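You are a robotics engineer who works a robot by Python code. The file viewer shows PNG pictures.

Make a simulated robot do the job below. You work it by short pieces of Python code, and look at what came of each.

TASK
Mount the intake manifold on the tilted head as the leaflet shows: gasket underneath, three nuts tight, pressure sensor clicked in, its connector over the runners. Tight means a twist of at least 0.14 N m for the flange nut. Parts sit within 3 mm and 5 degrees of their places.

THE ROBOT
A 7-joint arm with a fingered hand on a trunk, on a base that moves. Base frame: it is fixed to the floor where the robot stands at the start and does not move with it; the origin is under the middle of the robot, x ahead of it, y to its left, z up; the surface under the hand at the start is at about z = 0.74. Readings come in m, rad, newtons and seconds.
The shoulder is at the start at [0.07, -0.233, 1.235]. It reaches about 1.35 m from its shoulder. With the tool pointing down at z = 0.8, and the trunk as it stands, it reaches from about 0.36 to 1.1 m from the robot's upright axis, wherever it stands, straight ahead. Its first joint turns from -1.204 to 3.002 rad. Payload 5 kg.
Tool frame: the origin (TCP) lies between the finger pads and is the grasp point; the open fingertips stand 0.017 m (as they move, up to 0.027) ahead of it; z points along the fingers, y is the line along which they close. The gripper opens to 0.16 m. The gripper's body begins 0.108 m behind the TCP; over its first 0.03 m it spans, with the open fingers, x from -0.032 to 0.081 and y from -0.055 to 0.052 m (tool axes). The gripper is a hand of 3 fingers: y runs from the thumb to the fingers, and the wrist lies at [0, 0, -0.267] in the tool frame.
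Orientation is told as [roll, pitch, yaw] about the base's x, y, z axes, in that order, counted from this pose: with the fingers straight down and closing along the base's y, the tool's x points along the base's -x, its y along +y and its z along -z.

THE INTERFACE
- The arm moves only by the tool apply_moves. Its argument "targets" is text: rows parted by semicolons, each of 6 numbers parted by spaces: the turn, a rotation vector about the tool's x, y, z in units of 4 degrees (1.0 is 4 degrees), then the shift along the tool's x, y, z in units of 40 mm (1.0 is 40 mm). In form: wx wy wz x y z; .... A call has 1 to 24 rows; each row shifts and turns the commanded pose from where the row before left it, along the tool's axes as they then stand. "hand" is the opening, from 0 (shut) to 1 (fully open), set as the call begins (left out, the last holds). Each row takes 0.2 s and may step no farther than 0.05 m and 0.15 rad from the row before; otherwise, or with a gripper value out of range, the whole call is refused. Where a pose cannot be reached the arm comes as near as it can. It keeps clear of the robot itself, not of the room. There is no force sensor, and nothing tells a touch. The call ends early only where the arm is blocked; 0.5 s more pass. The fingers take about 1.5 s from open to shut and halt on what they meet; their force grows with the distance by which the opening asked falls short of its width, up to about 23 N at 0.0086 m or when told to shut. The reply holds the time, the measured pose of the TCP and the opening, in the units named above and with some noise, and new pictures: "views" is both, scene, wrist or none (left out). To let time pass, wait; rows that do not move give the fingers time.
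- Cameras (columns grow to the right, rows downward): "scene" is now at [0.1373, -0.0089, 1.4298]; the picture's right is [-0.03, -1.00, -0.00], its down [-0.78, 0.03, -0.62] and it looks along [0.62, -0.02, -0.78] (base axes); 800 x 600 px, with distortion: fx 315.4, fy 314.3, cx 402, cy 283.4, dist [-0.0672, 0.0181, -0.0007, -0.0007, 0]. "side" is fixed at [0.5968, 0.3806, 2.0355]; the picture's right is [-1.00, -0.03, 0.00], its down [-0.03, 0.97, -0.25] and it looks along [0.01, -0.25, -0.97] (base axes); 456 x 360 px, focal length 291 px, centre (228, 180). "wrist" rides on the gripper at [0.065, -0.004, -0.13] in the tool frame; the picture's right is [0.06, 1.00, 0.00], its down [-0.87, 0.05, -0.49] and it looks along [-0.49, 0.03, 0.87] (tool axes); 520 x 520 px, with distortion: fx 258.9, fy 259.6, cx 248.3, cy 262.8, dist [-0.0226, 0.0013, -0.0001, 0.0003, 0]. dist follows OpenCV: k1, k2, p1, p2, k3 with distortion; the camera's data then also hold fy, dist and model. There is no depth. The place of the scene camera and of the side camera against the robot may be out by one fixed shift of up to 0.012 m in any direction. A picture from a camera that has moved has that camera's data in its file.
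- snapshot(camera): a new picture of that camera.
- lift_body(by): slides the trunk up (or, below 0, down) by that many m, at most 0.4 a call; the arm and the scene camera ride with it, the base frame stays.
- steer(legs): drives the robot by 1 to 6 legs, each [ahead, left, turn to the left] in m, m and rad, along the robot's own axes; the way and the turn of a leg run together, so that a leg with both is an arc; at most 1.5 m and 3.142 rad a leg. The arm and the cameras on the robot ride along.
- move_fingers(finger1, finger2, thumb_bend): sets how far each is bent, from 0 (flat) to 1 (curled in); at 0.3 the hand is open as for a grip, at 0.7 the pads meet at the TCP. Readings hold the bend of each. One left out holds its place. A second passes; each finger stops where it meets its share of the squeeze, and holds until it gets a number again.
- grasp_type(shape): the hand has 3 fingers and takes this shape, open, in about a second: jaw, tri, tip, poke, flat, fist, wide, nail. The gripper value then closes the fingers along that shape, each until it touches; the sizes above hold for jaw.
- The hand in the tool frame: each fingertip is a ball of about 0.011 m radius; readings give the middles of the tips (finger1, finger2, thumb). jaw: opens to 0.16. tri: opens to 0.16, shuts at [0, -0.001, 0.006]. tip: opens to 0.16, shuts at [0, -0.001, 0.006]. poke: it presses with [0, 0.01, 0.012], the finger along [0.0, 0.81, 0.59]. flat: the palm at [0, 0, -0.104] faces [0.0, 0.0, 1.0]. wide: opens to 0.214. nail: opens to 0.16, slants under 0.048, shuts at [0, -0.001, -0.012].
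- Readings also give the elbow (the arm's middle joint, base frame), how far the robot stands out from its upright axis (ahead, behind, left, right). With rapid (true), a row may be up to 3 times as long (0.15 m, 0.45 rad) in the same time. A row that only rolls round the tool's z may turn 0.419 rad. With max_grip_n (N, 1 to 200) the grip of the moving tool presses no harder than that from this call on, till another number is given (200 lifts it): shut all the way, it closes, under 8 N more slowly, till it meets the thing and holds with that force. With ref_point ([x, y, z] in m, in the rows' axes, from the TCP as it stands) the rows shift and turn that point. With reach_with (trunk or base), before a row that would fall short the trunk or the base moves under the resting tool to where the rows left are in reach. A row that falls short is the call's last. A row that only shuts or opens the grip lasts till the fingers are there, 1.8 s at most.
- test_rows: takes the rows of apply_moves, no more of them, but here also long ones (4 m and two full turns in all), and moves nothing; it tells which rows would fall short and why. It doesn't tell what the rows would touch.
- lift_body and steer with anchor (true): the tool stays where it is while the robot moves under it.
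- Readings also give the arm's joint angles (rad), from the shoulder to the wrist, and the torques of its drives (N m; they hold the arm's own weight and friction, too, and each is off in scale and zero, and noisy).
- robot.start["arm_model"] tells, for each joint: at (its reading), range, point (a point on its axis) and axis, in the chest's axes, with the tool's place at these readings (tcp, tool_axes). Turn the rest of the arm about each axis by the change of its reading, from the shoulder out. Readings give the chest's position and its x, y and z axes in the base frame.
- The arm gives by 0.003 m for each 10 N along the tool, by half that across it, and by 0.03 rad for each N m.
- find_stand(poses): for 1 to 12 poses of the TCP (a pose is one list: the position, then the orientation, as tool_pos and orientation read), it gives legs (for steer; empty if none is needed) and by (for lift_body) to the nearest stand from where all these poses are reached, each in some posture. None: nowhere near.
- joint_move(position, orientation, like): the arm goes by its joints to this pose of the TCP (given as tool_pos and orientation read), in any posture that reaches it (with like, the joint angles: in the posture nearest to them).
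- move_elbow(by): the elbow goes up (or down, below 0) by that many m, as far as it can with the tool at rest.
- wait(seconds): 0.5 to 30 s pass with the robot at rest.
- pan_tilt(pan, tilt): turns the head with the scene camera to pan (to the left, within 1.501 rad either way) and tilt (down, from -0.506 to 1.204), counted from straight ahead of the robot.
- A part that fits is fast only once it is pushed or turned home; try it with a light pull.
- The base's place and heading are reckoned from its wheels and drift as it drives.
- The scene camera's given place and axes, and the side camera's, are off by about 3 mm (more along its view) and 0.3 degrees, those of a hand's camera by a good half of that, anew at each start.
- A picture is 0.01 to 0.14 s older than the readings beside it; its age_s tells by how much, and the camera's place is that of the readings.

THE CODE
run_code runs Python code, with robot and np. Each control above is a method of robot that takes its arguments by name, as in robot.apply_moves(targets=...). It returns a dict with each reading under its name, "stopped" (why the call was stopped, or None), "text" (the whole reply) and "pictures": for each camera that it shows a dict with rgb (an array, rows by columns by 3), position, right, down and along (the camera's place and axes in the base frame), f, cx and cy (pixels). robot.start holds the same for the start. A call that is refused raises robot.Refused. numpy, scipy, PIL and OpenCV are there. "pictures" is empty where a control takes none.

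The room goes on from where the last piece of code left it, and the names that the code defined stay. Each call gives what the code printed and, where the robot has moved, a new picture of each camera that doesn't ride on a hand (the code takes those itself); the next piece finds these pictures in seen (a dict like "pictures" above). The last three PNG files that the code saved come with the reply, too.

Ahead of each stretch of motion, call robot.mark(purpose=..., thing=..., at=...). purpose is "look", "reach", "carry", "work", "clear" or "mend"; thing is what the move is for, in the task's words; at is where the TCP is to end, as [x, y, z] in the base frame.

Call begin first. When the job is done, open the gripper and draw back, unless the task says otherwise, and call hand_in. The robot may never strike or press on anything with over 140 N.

Request:
begin()

```text
The code runs in /workdir/runs/start0.
clock: 0.0
tool_pos: [0.6081, -0.3349, 1.1716]
orientation: [0.0, 0.001, -0.002]
width: 0.16
shape: jaw
bend: [0.3, 0.3, 0.3]
fingertips: [[0.0149, 0.0903, 0.0063], [-0.0151, 0.09, 0.0072], [-0.0002, -0.0913, 0.0053]]
joint angles: [-0.304, 2.501, 0.466, 2.124, -1.005, 0.698, 1.138]
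joint torques: [27.65, 20.26, 12.38, -10.72, 0.18, 0.12, 0.04]
elbow: [0.2406, -0.5521, 1.6647]
trunk travel left (down, up): [-0.625, 0.315]
robot x, y, heading: [0.0009, 0.0009, 0.001]
stands out: [0.673, 0.28, 0.28, 0.659]
chest position: [0.004, -0.005, 1.2341]
chest axes: [[1.0, 0.0, -0.003], [0.0, 1.0, 0.0042], [0.003, -0.0042, 1.0]]
head pan, tilt: [-0.033, 0.899]
at 0 s; pictures: scene, side
```

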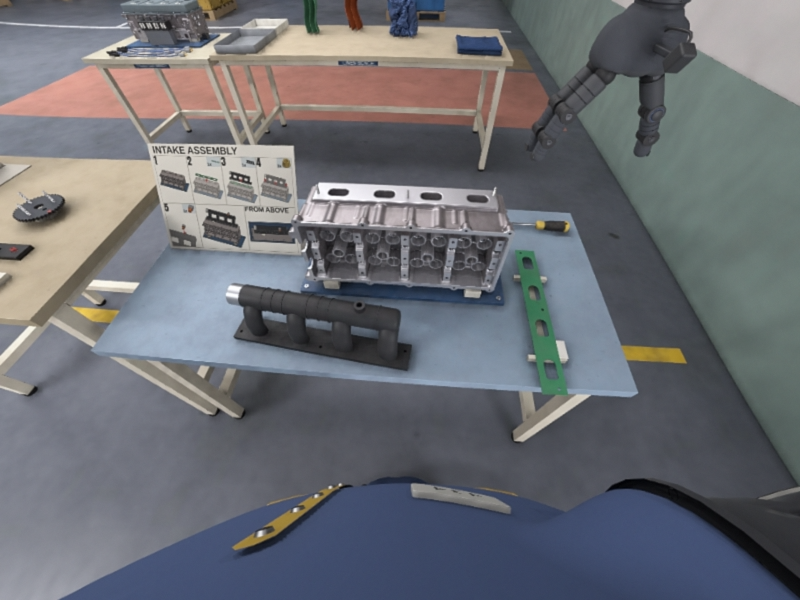

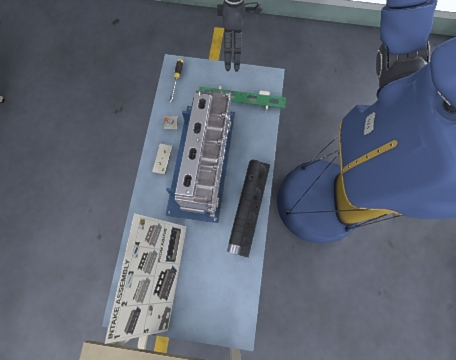

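```python
import cv2, json
from PIL import Image
print(robot.start.keys())
print({k:v for k,v in robot.start.items() if k not in ('pictures','text')})
for k,p in robot.start['pictures'].items():
    print(k,{a:b for a,b in p.items() if a!='rgb'})
def crop(img,box,s,name):
    x0,y0,x1,y1=box
    c=img[y0:y1,x0:x1]
    c=cv2.resize(c,None,fx=s,fy=s,interpolation=cv2.INTER_CUBIC)
    Image.fromarray(c).save(name)
P0=robot.start['pictures']
crop(P0['scene']['rgb'],(140,135,310,260),7,'a.png')
crop(P0['scene']['rgb'],(210,170,600,410),3.5,'b.png')
crop(P0['side']['rgb'],(95,40,305,355),4,'c.png')
```

```text
dict_keys(['stopped', 'text', 'clock', 'tool_pos', 'orientation', 'width', 'shape', 'bend', 'fingertips', 'joint angles', 'joint torques', 'elbow', 'trunk travel left (down, up)', 'robot x, y, heading', 'stands out', 'chest position', 'chest axes', 'head pan, tilt', 'pictures', 'arm_model'])
{'stopped': None, 'clock': 0.0, 'tool_pos': [0.6081, -0.3349, 1.1716], 'orientation': [0.0, 0.001, -0.002], 'width': 0.16, 'shape': 'jaw', 'bend': [0.3, 0.3, 0.3], 'fingertips': [[0.0149, 0.0903, 0.0063], [-0.0151, 0.09, 0.0072], [-0.0002, -0.0913, 0.0053]], 'joint angles': [-0.304, 2.501, 0.466, 2.124, -1.005, 0.698, 1.138], 'joint torques': [27.65, 20.26, 12.38, -10.72, 0.18, 0.12, 0.04], 'elbow': [0.2406, -0.5521, 1.6647], 'trunk travel left (down, up)': [-0.625, 0.315], 'robot x, y, heading': [0.0009, 0.0009, 0.001], 'stands out': [0.673, 0.28, 0.28, 0.659], 'chest position': [0.004, -0.005, 1.2341], 'chest axes': [[1.0, 0.0, -0.003], [0.0, 1.0, 0.0042], [0.003, -0.0042, 1.0]], 'head pan, tilt': [-0.033, 0.899], 'arm_model': {'at': [-0.30316, 2.50175, 0.46618, 2.12372, -1.00514, 0.699, 1.13848], 'range': [[-1.15192, 2.96706], [-0.40143, 2.56563], [-2.56563, 2.56563], [0.03491, 2.51327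], [-1.46608, 1.46608], [-2.00713, 2.00713], [-3.00197, 3.00197]], 'point': [[0.0663, -0.14, 0.0013], [0.0663, -0.228, 0.0017], [0.1063, -0.328, 0.1312], [0.2347, -0.5479, 0.4331], [0.5446, -0.2974, 0.2829], [0.6, -0.3234, 0.2113], [0.6003, -0.3238, 0.1563]], 'axis': [[0.0, -1.0, 0.0042], [-0.9553, 0.0013, 0.2957], [0.2372, -0.5938, 0.7688], [-0.2716, 0.7193, 0.6394], [0.6917, -0.316, 0.6493], [0.4193, 0.9078, -0.0049], [0.005, -0.0077, -1.0]], 'slides': [False, False, False, False, False, False, False], 'tcp': [0.6013, -0.3254, -0.0554], 'tool_axes': [[-1.0, 0.0003, -0.005], [0.0004, 1.0, -0.0077], [0.005, -0.0077, -1.0]]}}
scene {'position': array([ 0.1373, -0.0089,  1.4298]), 'right': array([-0.0338, -0.9994, -0.0041]), 'down': array([-0.784 ,  0.0291, -0.6201]), 'along': array([ 0.6198, -0.0177, -0.7845]), 'f': 315.4, 'cx': 402.0, 'cy': 283.4, 'fy': 314.3, 'dist': array([-0.0672,  0.0181, -0.0007, -0.0007,  0.    ]), 'model': 'radial', 'age_s': 0.04}
wrist {'position': array([ 0.5437, -0.3391,  1.3012]), 'right': array([-0.0614,  0.9981,  0.0015]), 'down': array([0.8695, 0.0528, 0.491 ]), 'along': array([ 0.49  ,  0.0315, -0.8712]), 'f': 258.9, 'cx': 248.3, 'cy': 262.8, 'fy': 259.6, 'dist': array([-0.0226,  0.0013, -0.0001,  0.0003,  0.    ]), 'model': 'radial', 'age_s': 0.052}
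side {'position': array([0.5968, 0.3806, 2.0355]), 'right': array([-0.9995, -0.0315,  0.    ]), 'down': array([-0.0305,  0.9671, -0.2527]), 'along': array([ 0.008 , -0.2526, -0.9675]), 'f': 291.3, 'cx': 228.0, 'cy': 180.0, 'age_s': 0.031}
at 0 s; pictures: a.png, b.png, c.png
```

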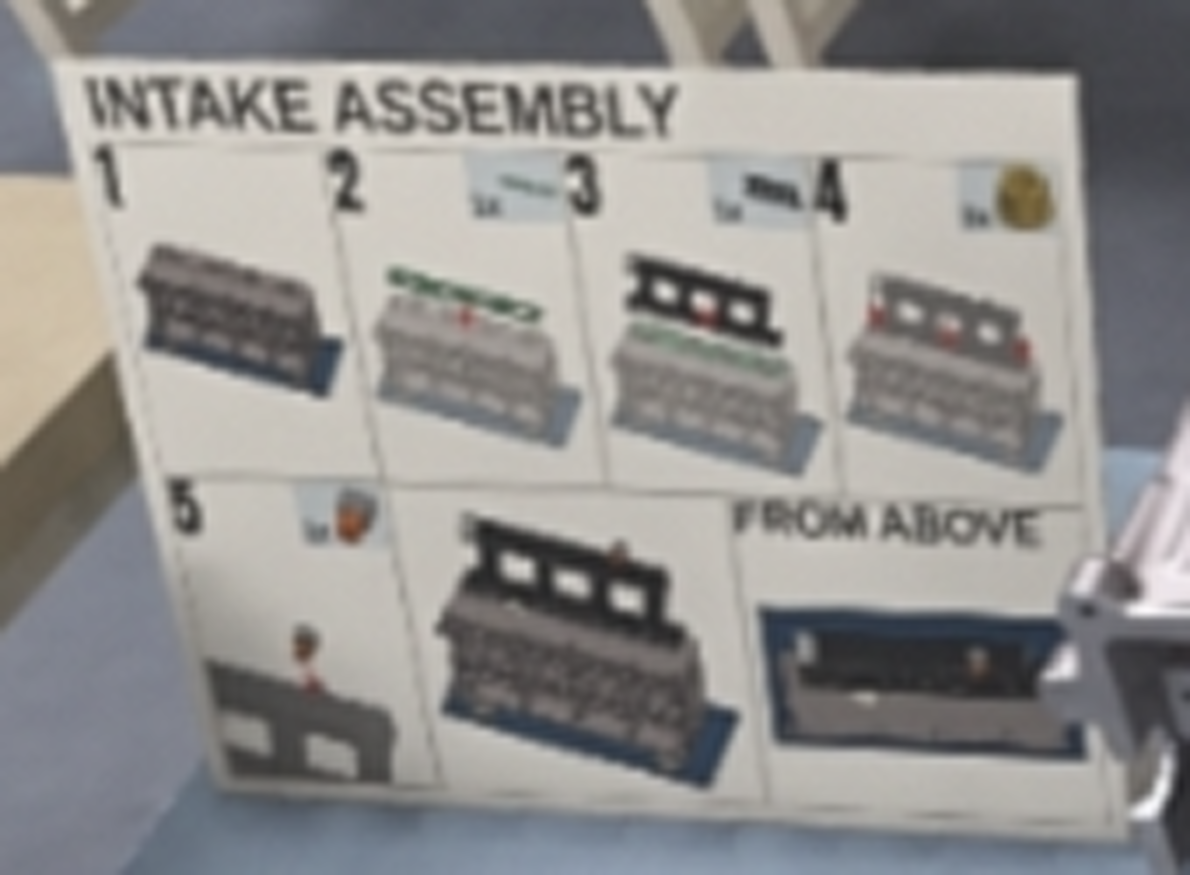

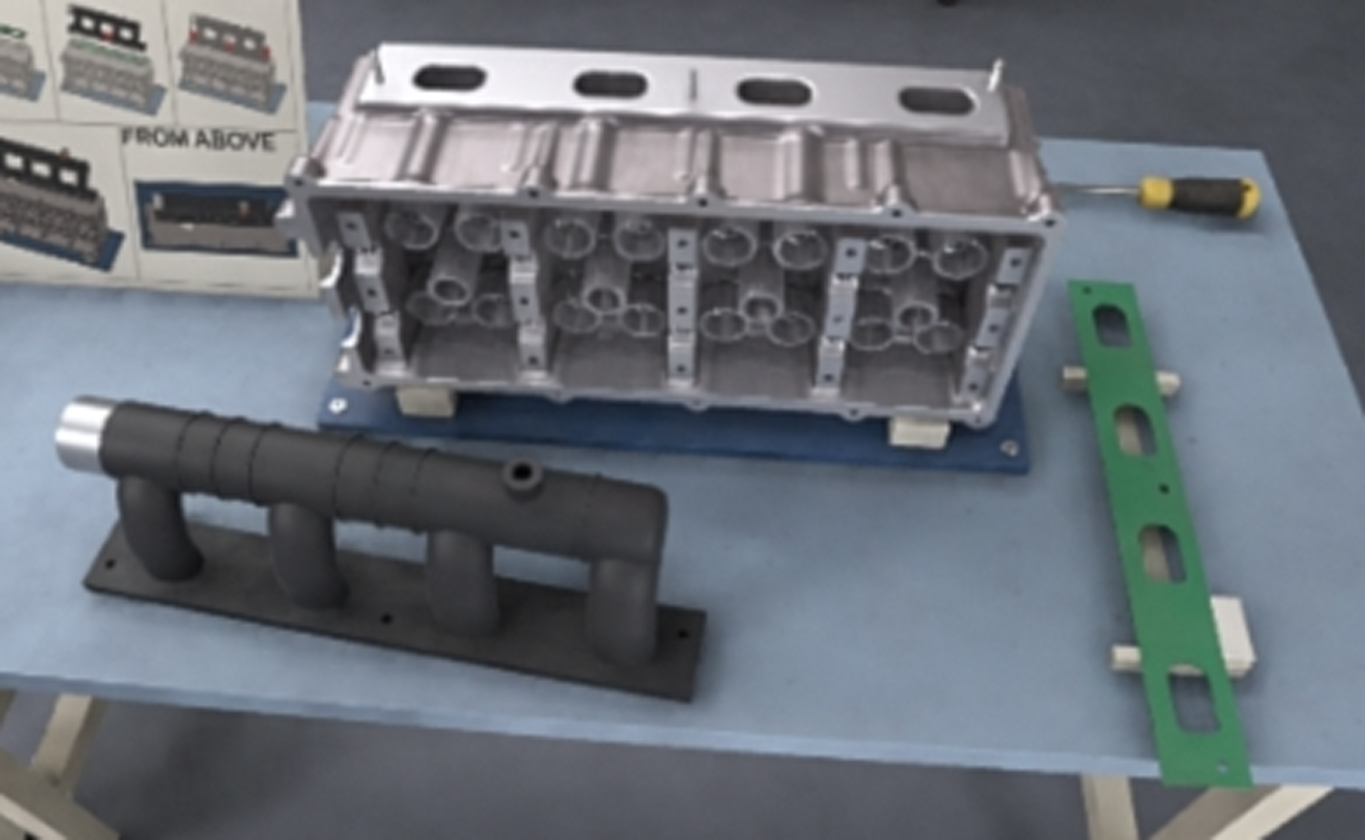

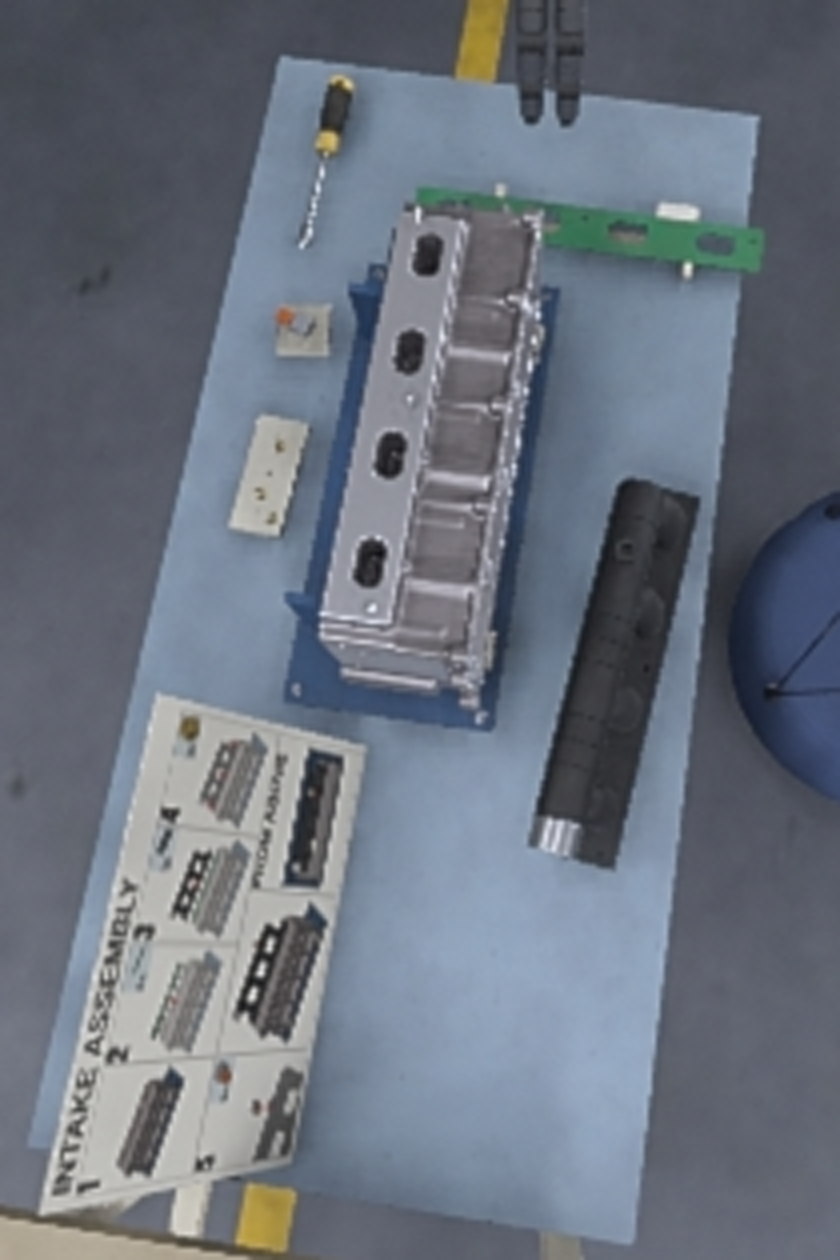

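```python
def snap(cam,n=1):
    ims=[];p=None
    for i in range(n):
        r=robot.snapshot(camera=cam)
        p=r['pictures'][cam]
        ims.append(p['rgb'].astype(np.float32))
    q=dict(p); q['rgb']=np.clip(np.mean(ims,0)+.5,0,255).astype(np.uint8); q['all']=ims
    q['read']={k:v for k,v in r.items() if k not in('pictures','text')}
    return q
W0=snap('wrist',4); S0=snap('scene',4); D0=snap('side',4)
print(W0['read'])
print(np.std(W0['all'],0).mean(),np.std(S0['all'],0).mean(),np.std(D0['all'],0).mean())
crop(W0['rgb'],(0,0,520,520),2,'a.png')
crop(S0['rgb'],(140,135,310,260),7,'b.png')
crop(D0['rgb'],(140,50,250,240),7,'c.png')
```

```text
{'stopped': None, 'taken': ''}
7.5479116 0.6037545 0.60351795
at 0 s; pictures: a.png, b.png, c.png
```

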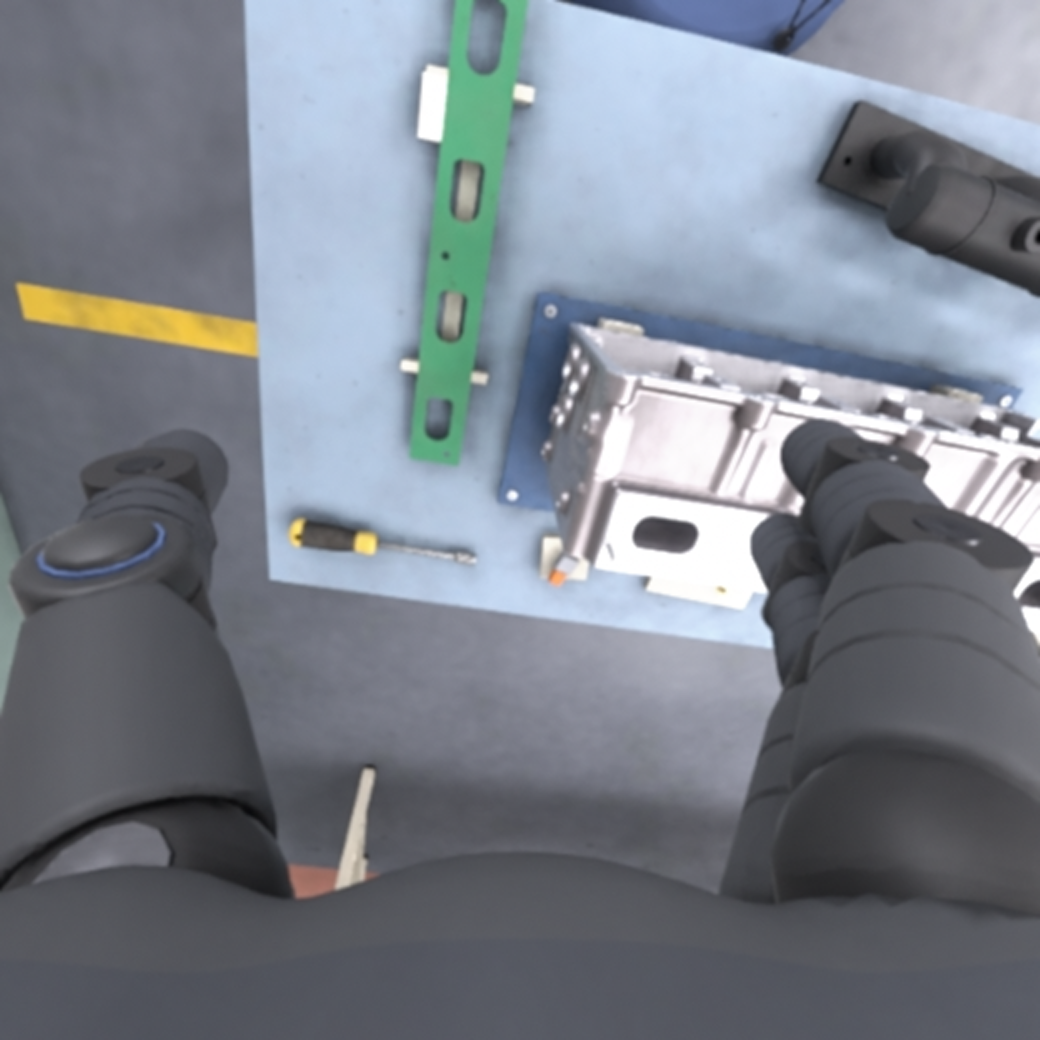

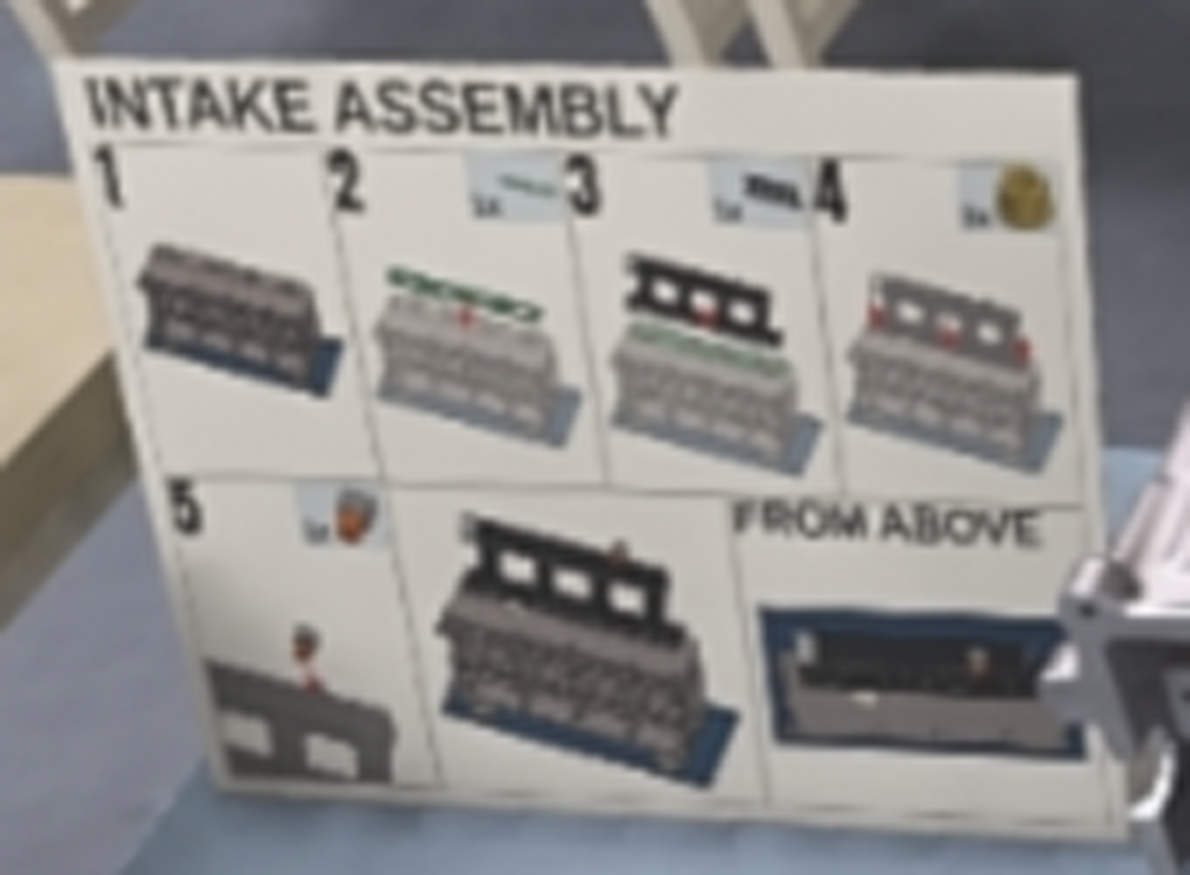

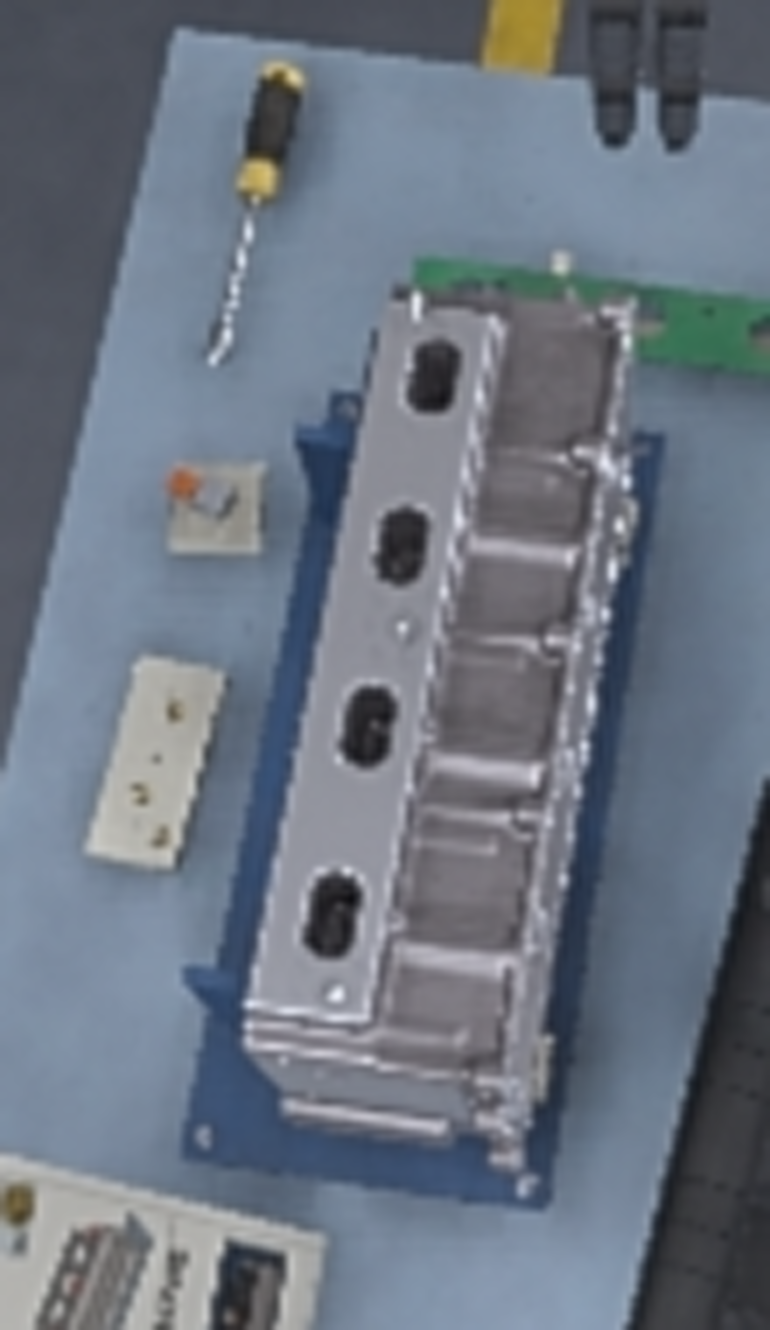

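```python
from scipy.spatial.transform import Rotation as Ro
from scipy.optimize import least_squares
np.set_printoptions(precision=4,suppress=True,linewidth=150)
def Kd(p):
    K=np.array([[p['f'],0,p['cx']],[0,p.get('fy',p['f']),p['cy']],[0,0,1.]])
    return K,np.array(p.get('dist',np.zeros(5)),float)
def Rc(p):
    R=np.array([p['right'],p['down'],p['along']],float)
    u,s,vt=np.linalg.svd(R); return u@vt
def proj(p,X):
    X=np.atleast_2d(np.array(X,float)); K,d=Kd(p)
    Y=(X-p['position'])@Rc(p).T
    uv,_=cv2.projectPoints(Y,np.zeros(3),np.zeros(3),K,d)
    return uv.reshape(-1,2).squeeze()
def ray(p,uv):
    K,d=Kd(p)
    n=cv2.undistortPointsIter(np.array(uv,float).reshape(-1,1,2),K,d,None,None,(3,50,1e-9)).reshape(-1,2)
    v=np.c_[n,np.ones(len(n))]@Rc(p)
    return (v/np.linalg.norm(v,axis=1)[:,None]).squeeze()
def onz(p,uv,z):
    v=np.atleast_2d(ray(p,uv)); t=(z-p['position'][2])/v[:,2]
    return (p['position']+v*t[:,None]).squeeze()
def onplane(p,uv,X0,n):
    v=np.atleast_2d(ray(p,uv)); t=((np.array(X0)-p['position'])@n)/(v@n)
    return (p['position']+v*t[:,None]).squeeze()
def tri(obs):
    A=np.zeros((3,3));b=np.zeros(3)
    for p,uv in obs:
        v=ray(p,uv);M=np.eye(3)-np.outer(v,v);A+=M;b+=M@p['position']
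    X=np.linalg.solve(A,b)
    r=least_squares(lambda X:np.concatenate([proj(p,X)-uv for p,uv in obs]),X)
    return r.x,r.fun.round(1)
def zoom(p,box,s,name,pts=None,grid=10,gamma=1.0):
    img=p['rgb'] if isinstance(p,dict) else p
    x0,y0,x1,y1=box
    M=np.array([[s,0,-(x0)*s],[0,s,-(y0)*s]],float)
    c=cv2.warpAffine(img,M,(int((x1-x0)*s),int((y1-y0)*s)),flags=cv2.INTER_CUBIC)
    if gamma!=1: c=(255*(c/255.)**gamma).astype(np.uint8)
    c=np.ascontiguousarray(c)
    if grid:
        for x in range(int(np.ceil(x0/grid))*grid,int(x1),grid):
            cv2.line(c,(int((x-x0)*s),0),(int((x-x0)*s),8),(255,255,0),1); cv2.putText(c,str(x),(int((x-x0)*s)-12,20),0,.4,(255,255,0),1)
        for y in range(int(np.ceil(y0/grid))*grid,int(y1),grid):
            cv2.line(c,(0,int((y-y0)*s)),(8,int((y-y0)*s)),(255,255,0),1); cv2.putText(c,str(y),(10,int((y-y0)*s)+4),0,.4,(255,255,0),1)
    if pts is not None:
        for u,v in np.atleast_2d(pts):
            cv2.circle(c,(int(round((u-x0)*s)),int(round((v-y0)*s))),2,(255,0,0),-1)
    if name: Image.fromarray(c).save(name)
    return c
W0=snap('wrist',16)
zoom(S0,(305,170,515,220),7,'a.png')
zoom(W0,(130,170,400,320),5,'b.png',grid=20)
zoom(W0,(180,0,300,240),5,'c.png',grid=20)
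```

```text
at 0 s; pictures: a.png, b.png, c.png
```

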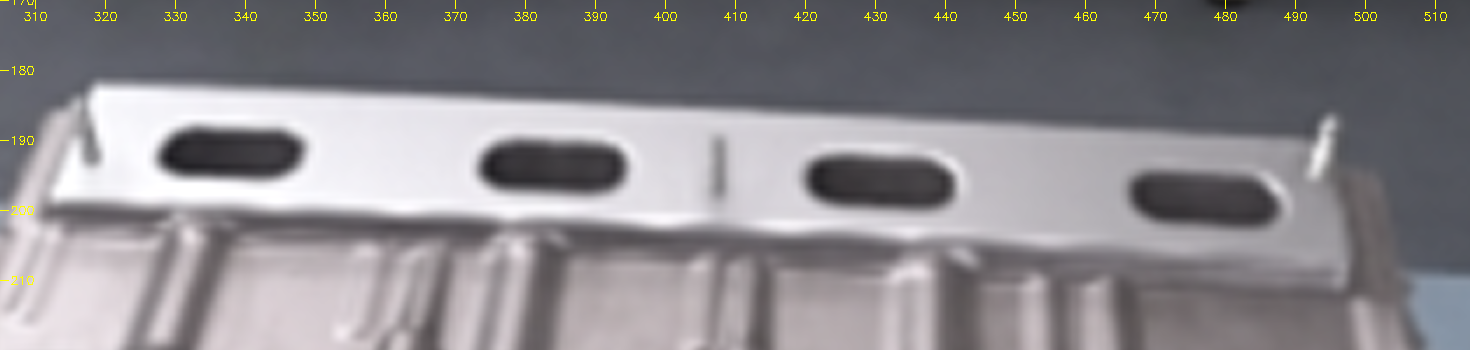

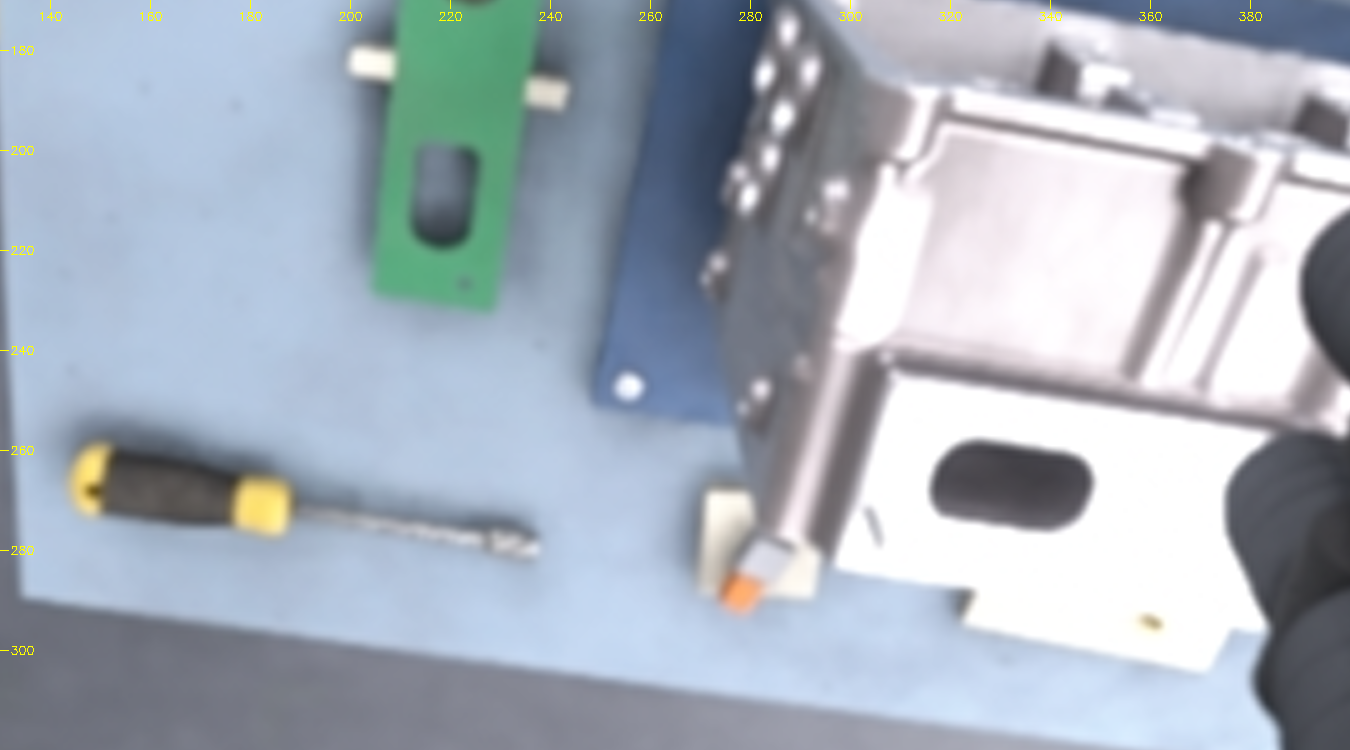

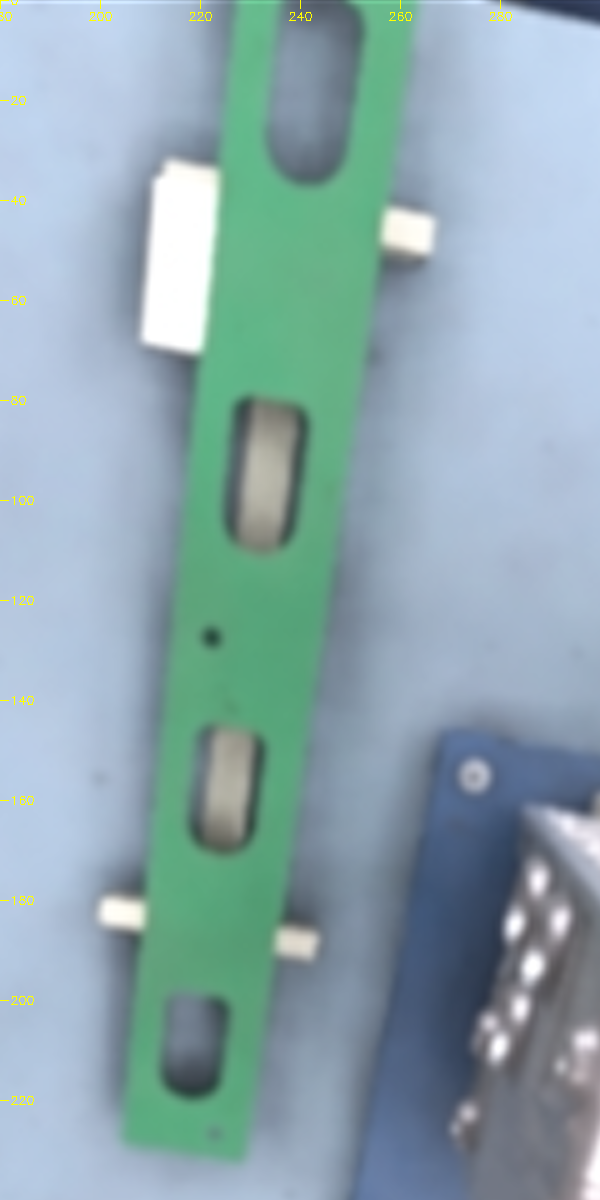

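```python
S0=snap('scene',8); D0=snap('side',8)
zoom(S0,(495,240,585,405),7,'a.png')
zoom(D0,(190,80,295,120),12,'b.png')
zoom(S0,(215,275,425,380),7,'c.png',gamma=0.7)
```

```text
at 0 s; pictures: a.png, b.png, c.png
```

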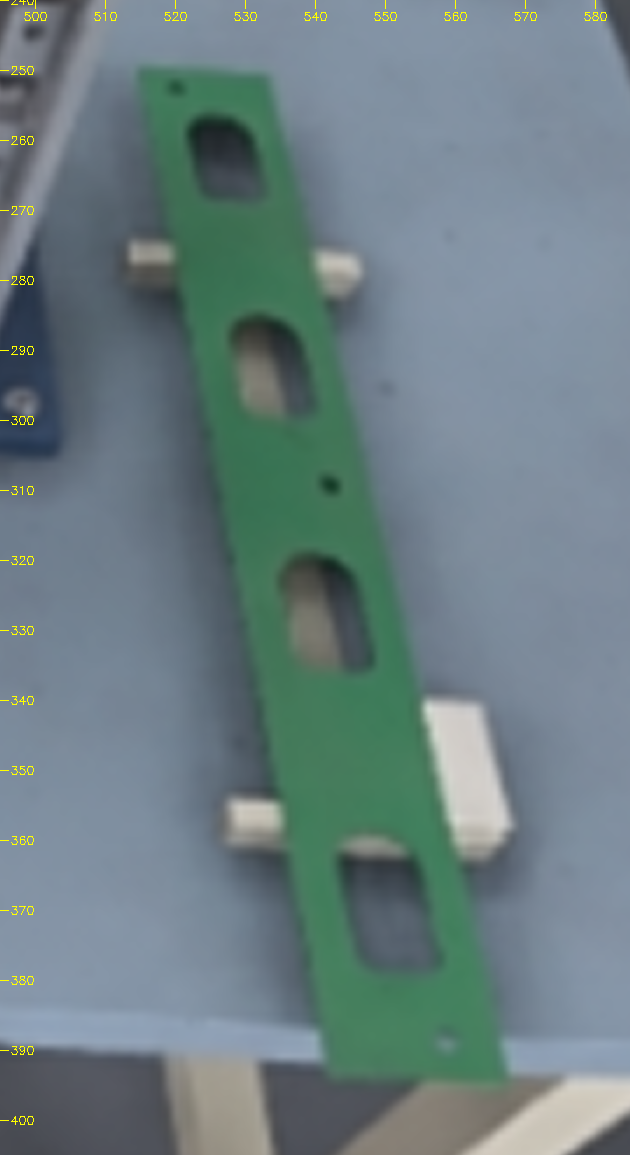

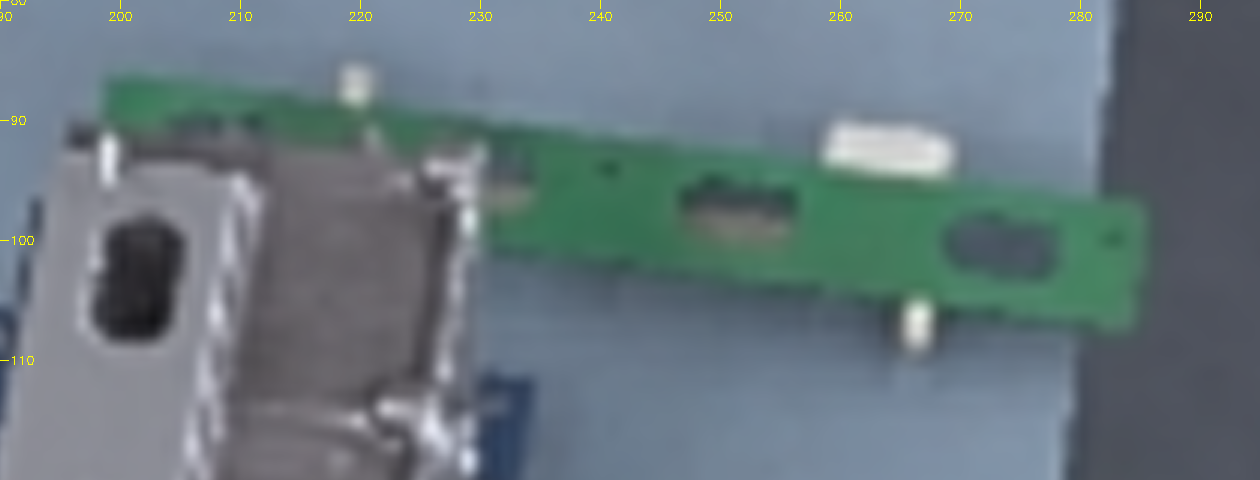

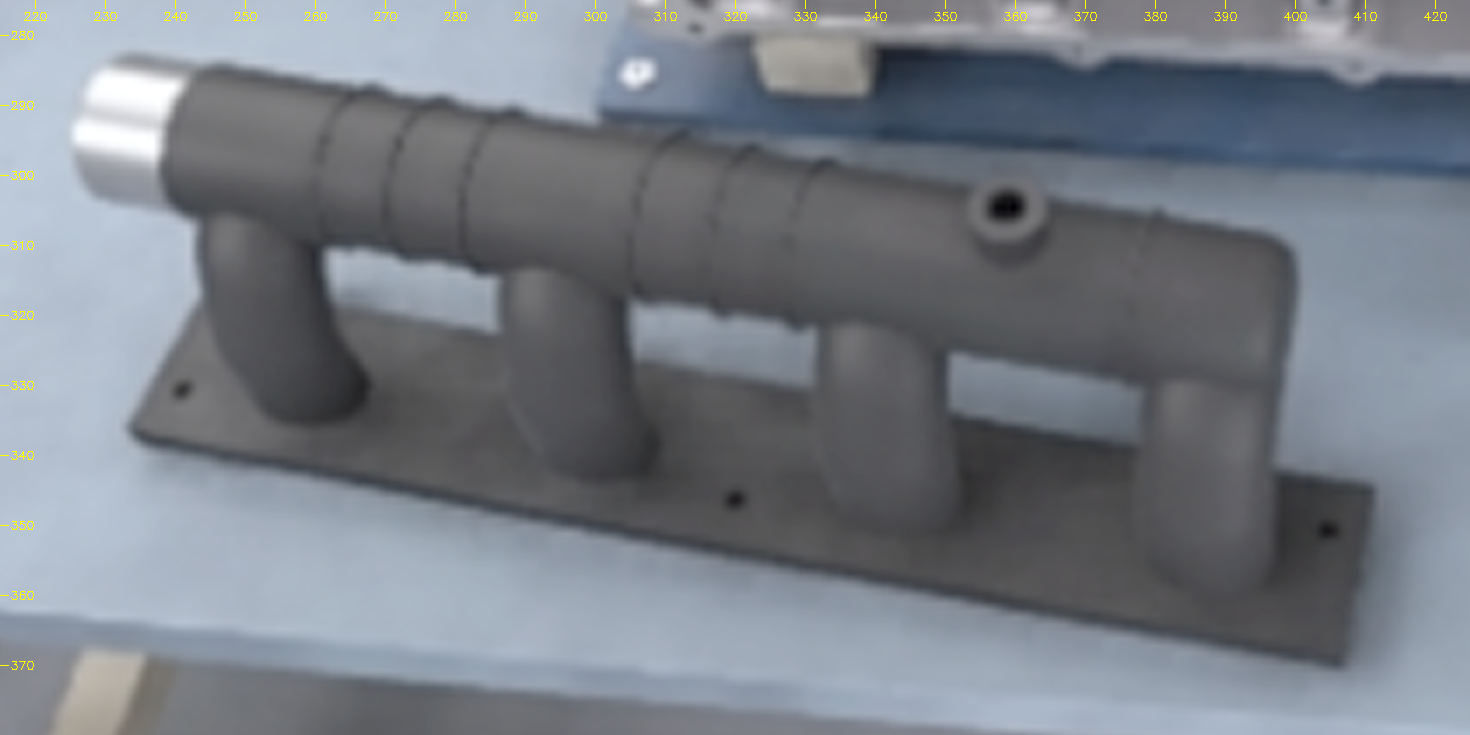

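```python
zoom(D0,(145,85,225,205),10,'a.png')
zoom(D0,(220,150,280,265),10,'b.png',gamma=0.6)
zoom(D0,(100,210,195,350),9,'c.png')
```

```text
at 0 s; pictures: a.png, b.png, c.png
```

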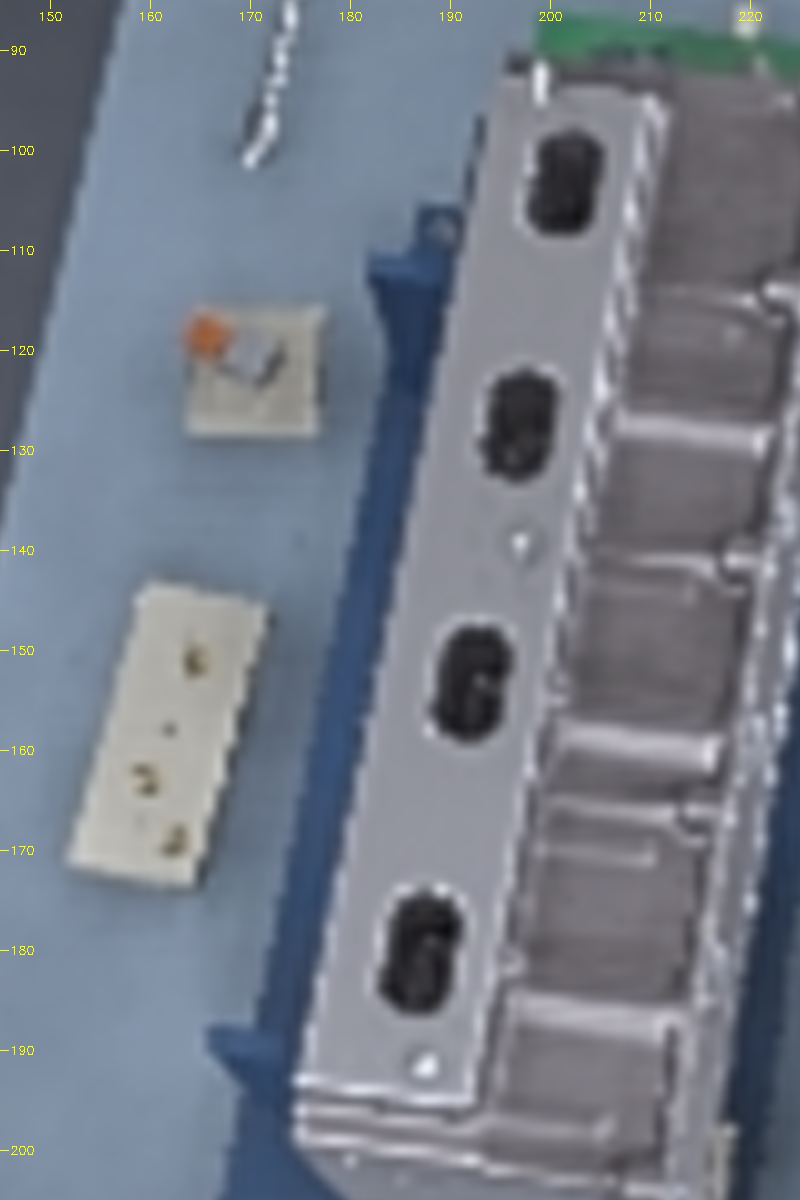

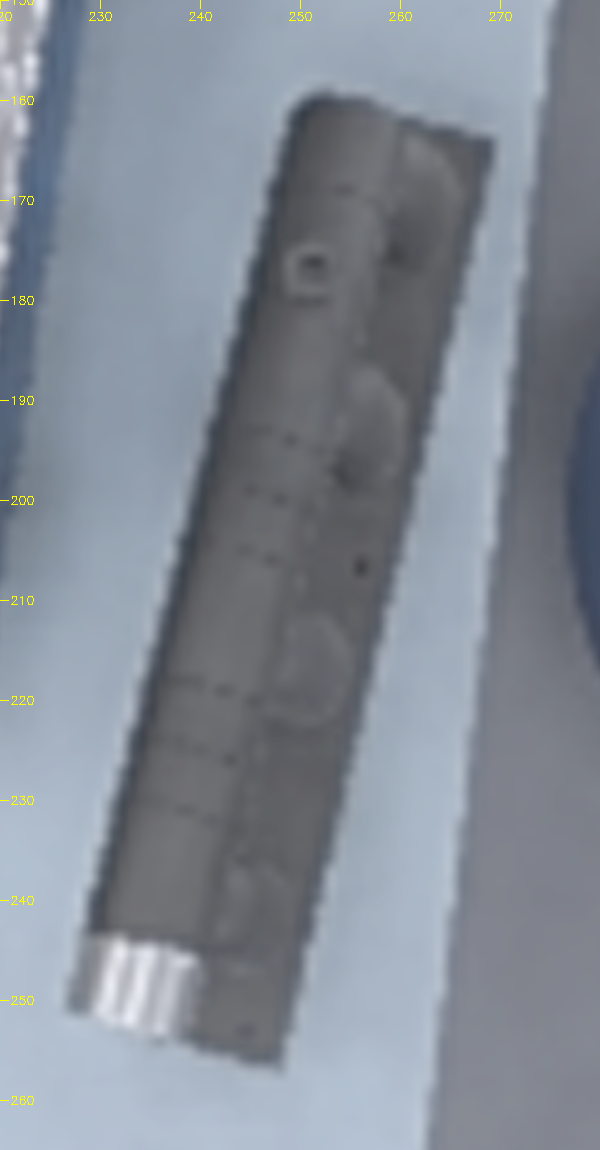

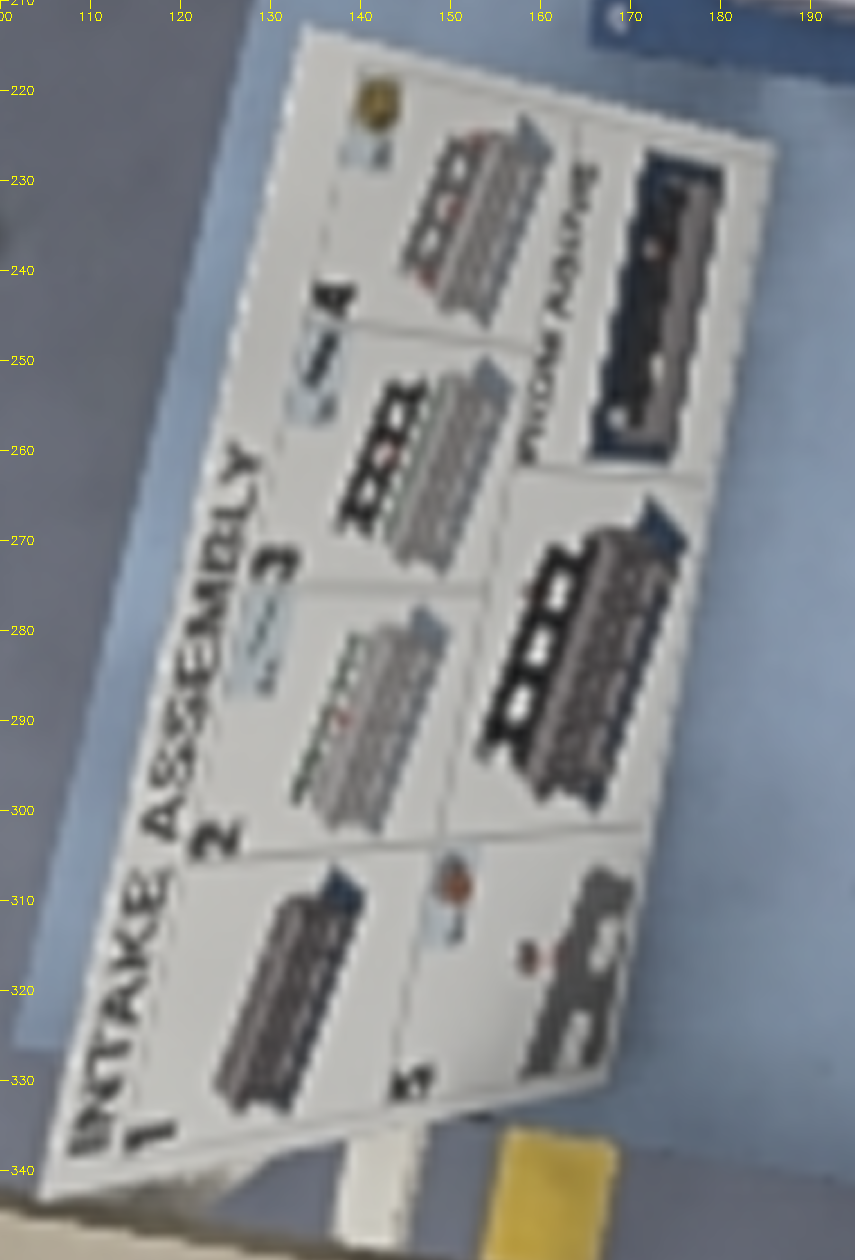

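```python
obs0={
'P1':[(S0,(338,191.9)),(D0,(187.0,180.2))],
'P2':[(S0,(384,193.7)),(D0,(192.2,153.3))],
'P3':[(S0,(430.7,195.9)),(D0,(196.9,127.6))],
'P4':[(S0,(477,198.4)),(D0,(201.5,103.3)),(W0,(332.4,266.9))],
'sL':[(S0,(316.3,184.5)),(D0,(187.5,191.5))],
'sM':[(S0,(407.7,189.5)),(D0,(197,139.2))],
'sR':[(S0,(495,186.6)),(D0,(199.1,91.5))],
'sRb':[(S0,(492.7,195.2)),(D0,(199.1,95.3)),(W0,(303.6,272))],
'gF':[(S0,(520.2,252.5)),(W0,(222.8,226.7))],
'gM':[(S0,(542,309.2)),(W0,(222.2,127.4)),(D0,(240.8,94))],
'gN':[(S0,(558.8,388.8)),(D0,(282.8,99.8))],
'gc1':[(S0,(514.5,249.5)),(W0,(228.8,232.4))],
'gc2':[(S0,(533.4,250.6)),(W0,(204.2,228.6)),(D0,(198.8,86))],
'gc3':[(S0,(541.8,394)),(D0,(284.5,107.5))],
'gc4':[(S0,(567.7,394.7)),(D0,(285.6,96.7))],
'mL':[(S0,(241,330.6)),(D0,(244.5,253))],
'mM':[(S0,(320,346.3)),(D0,(256,206.7))],
'mR':[(S0,(404.7,350.6)),(W0,(423.7,80))],
'boss':[(S0,(358.7,304.5)),(D0,(251.2,176.3))],
'screwNR':[(S0,(498,297.6)),(W0,(274.8,155.2))],
'screwNL':[(S0,(306,285.4)),(W0,(503,200.5))],
'screwFR':[(D0,(189,108)),(W0,(255.7,247.2))],
'tabFR':[(S0,(570.3,213.2)),(W0,(134,289.5)),(D0,(165,54))],
'conn':[(D0,(165.5,118.5)),(W0,(278,288.5))],
'sens':[(D0,(170,120.5)),(W0,(283.3,282))],
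'nutA':[(D0,(164.5,151.2)),(W0,(360.2,294.4))],
}
X0={}
for k,o in obs0.items():
    X,e=tri(o);X0[k]=X;print(k,X,e)
```

```text
P1 [0.755  0.1182 0.9966] [ 0.5 -0.3  0.3  0.9]
P2 [0.7428 0.0125 0.9966] [ 0.4 -0.2  0.2  0.7]
P3 [ 0.7316 -0.0932  0.9958] [ 0.4 -0.2  0.1  0.8]
P4 [ 0.7244 -0.2052  0.9836] [ 2.6  2.8 -0.7  0.7  1.3  1.6]
sL [0.7478 0.163  1.0223] [ 0. -0.  0.  0.]
sM [ 0.7264 -0.0397  1.0174] [-0.  0. -0. -0.]
sR [ 0.7293 -0.2352  1.0195] [ 0.4 -0.2  0.   0.9]
sRb [ 0.7362 -0.2444  0.9823] [ 2.5  3.  -0.7  0.   1.4  1.7]
gF [ 0.7606 -0.379   0.7643] [1.7 1.4 1.1 1.2]
gM [ 0.5633 -0.3834  0.764 ] [ 2.1  0.7  1.1  0.5 -1.   0.7]
gN [ 0.3556 -0.3485  0.7757] [ 0.5 -0.2  0.1  1.3]
gc1 [ 0.7738 -0.3654  0.7636] [1.6 1.4 1.1 1.2]
gc2 [ 0.7659 -0.42    0.7672] [ 1.8  1.   1.   1.  -0.1  0.6]
gc3 [ 0.3474 -0.3095  0.7733] [ 0.5 -0.2  0.2  1.3]
gc4 [ 0.342  -0.3636  0.776 ] [ 0.7 -0.3  0.1  1.7]
mL [0.5252 0.3687 0.7735] [ 0.4 -0.3  0.6  0.7]
mM [0.4786 0.171  0.7722] [ 0.4 -0.3  0.5  0.8]
mR [ 0.466  -0.0283  0.7512] [2.  1.9 1.4 1.6]
boss [0.5099 0.069  0.893 ] [ 0.6 -0.4  0.6  1.2]
screwNR [ 0.6075 -0.2797  0.7562] [1.8 1.4 1.2 1.2]
screwNL [0.6674 0.2342 0.7508] [1.5 2.5 1.1 2. ]
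screwFR [ 0.8058 -0.3051  0.7604] [ 0.3  0.2 -0.1  0.1]
tabFR [ 0.9506 -0.6083  0.7541] [1.2 0.7 0.6 0.8 0.1 0.4]
conn [ 0.9123 -0.2415  0.7693] [ 0.3  0.2 -0.1  0.2]
sens [ 0.8902 -0.2312  0.7719] [ 0.1  0.1 -0.1  0.1]
nutA [ 0.8868 -0.0574  0.816 ] [ 1.3  0.8 -0.4  0.7]
at 0 s; pictures: none, as the robot has not moved
```

```python
def Rtool(o):
    return Ro.from_euler('xyz',o).as_matrix()@np.diag([-1.,1,-1])
r0=robot.start
Rt=Rtool(r0['orientation']);pt=np.array(r0['tool_pos'])
tips=pt+np.array(r0['fingertips'])@Rt.T
print(tips,proj(S0,tips),proj(D0,tips),proj(W0,tips))
zoom(S0,(515,60,700,170),6,'a.png',pts=proj(S0,tips),gamma=0.6)
zoom(D0,(205,0,265,80),12,'b.png',pts=proj(D0,tips),gamma=0.6)
zoom(W0,(0,180,520,330),2.6,'c.png',pts=proj(W0,tips),gamma=0.7,grid=20)
```

```text
[[ 0.5934 -0.2446  1.1653]
 [ 0.6234 -0.2449  1.1644]
 [ 0.6081 -0.4262  1.1663]] [[539.9222 158.7268]
 [534.2812 149.737 ]
 [641.6952 153.7497]] [[234.742   67.9562]
 [226.012   67.7948]
 [231.9405  23.6225]] [[408.819  230.0436]
 [390.1733 274.1093]
 [ 88.6382 236.7326]]
at 0 s; pictures: a.png, b.png, c.png
```

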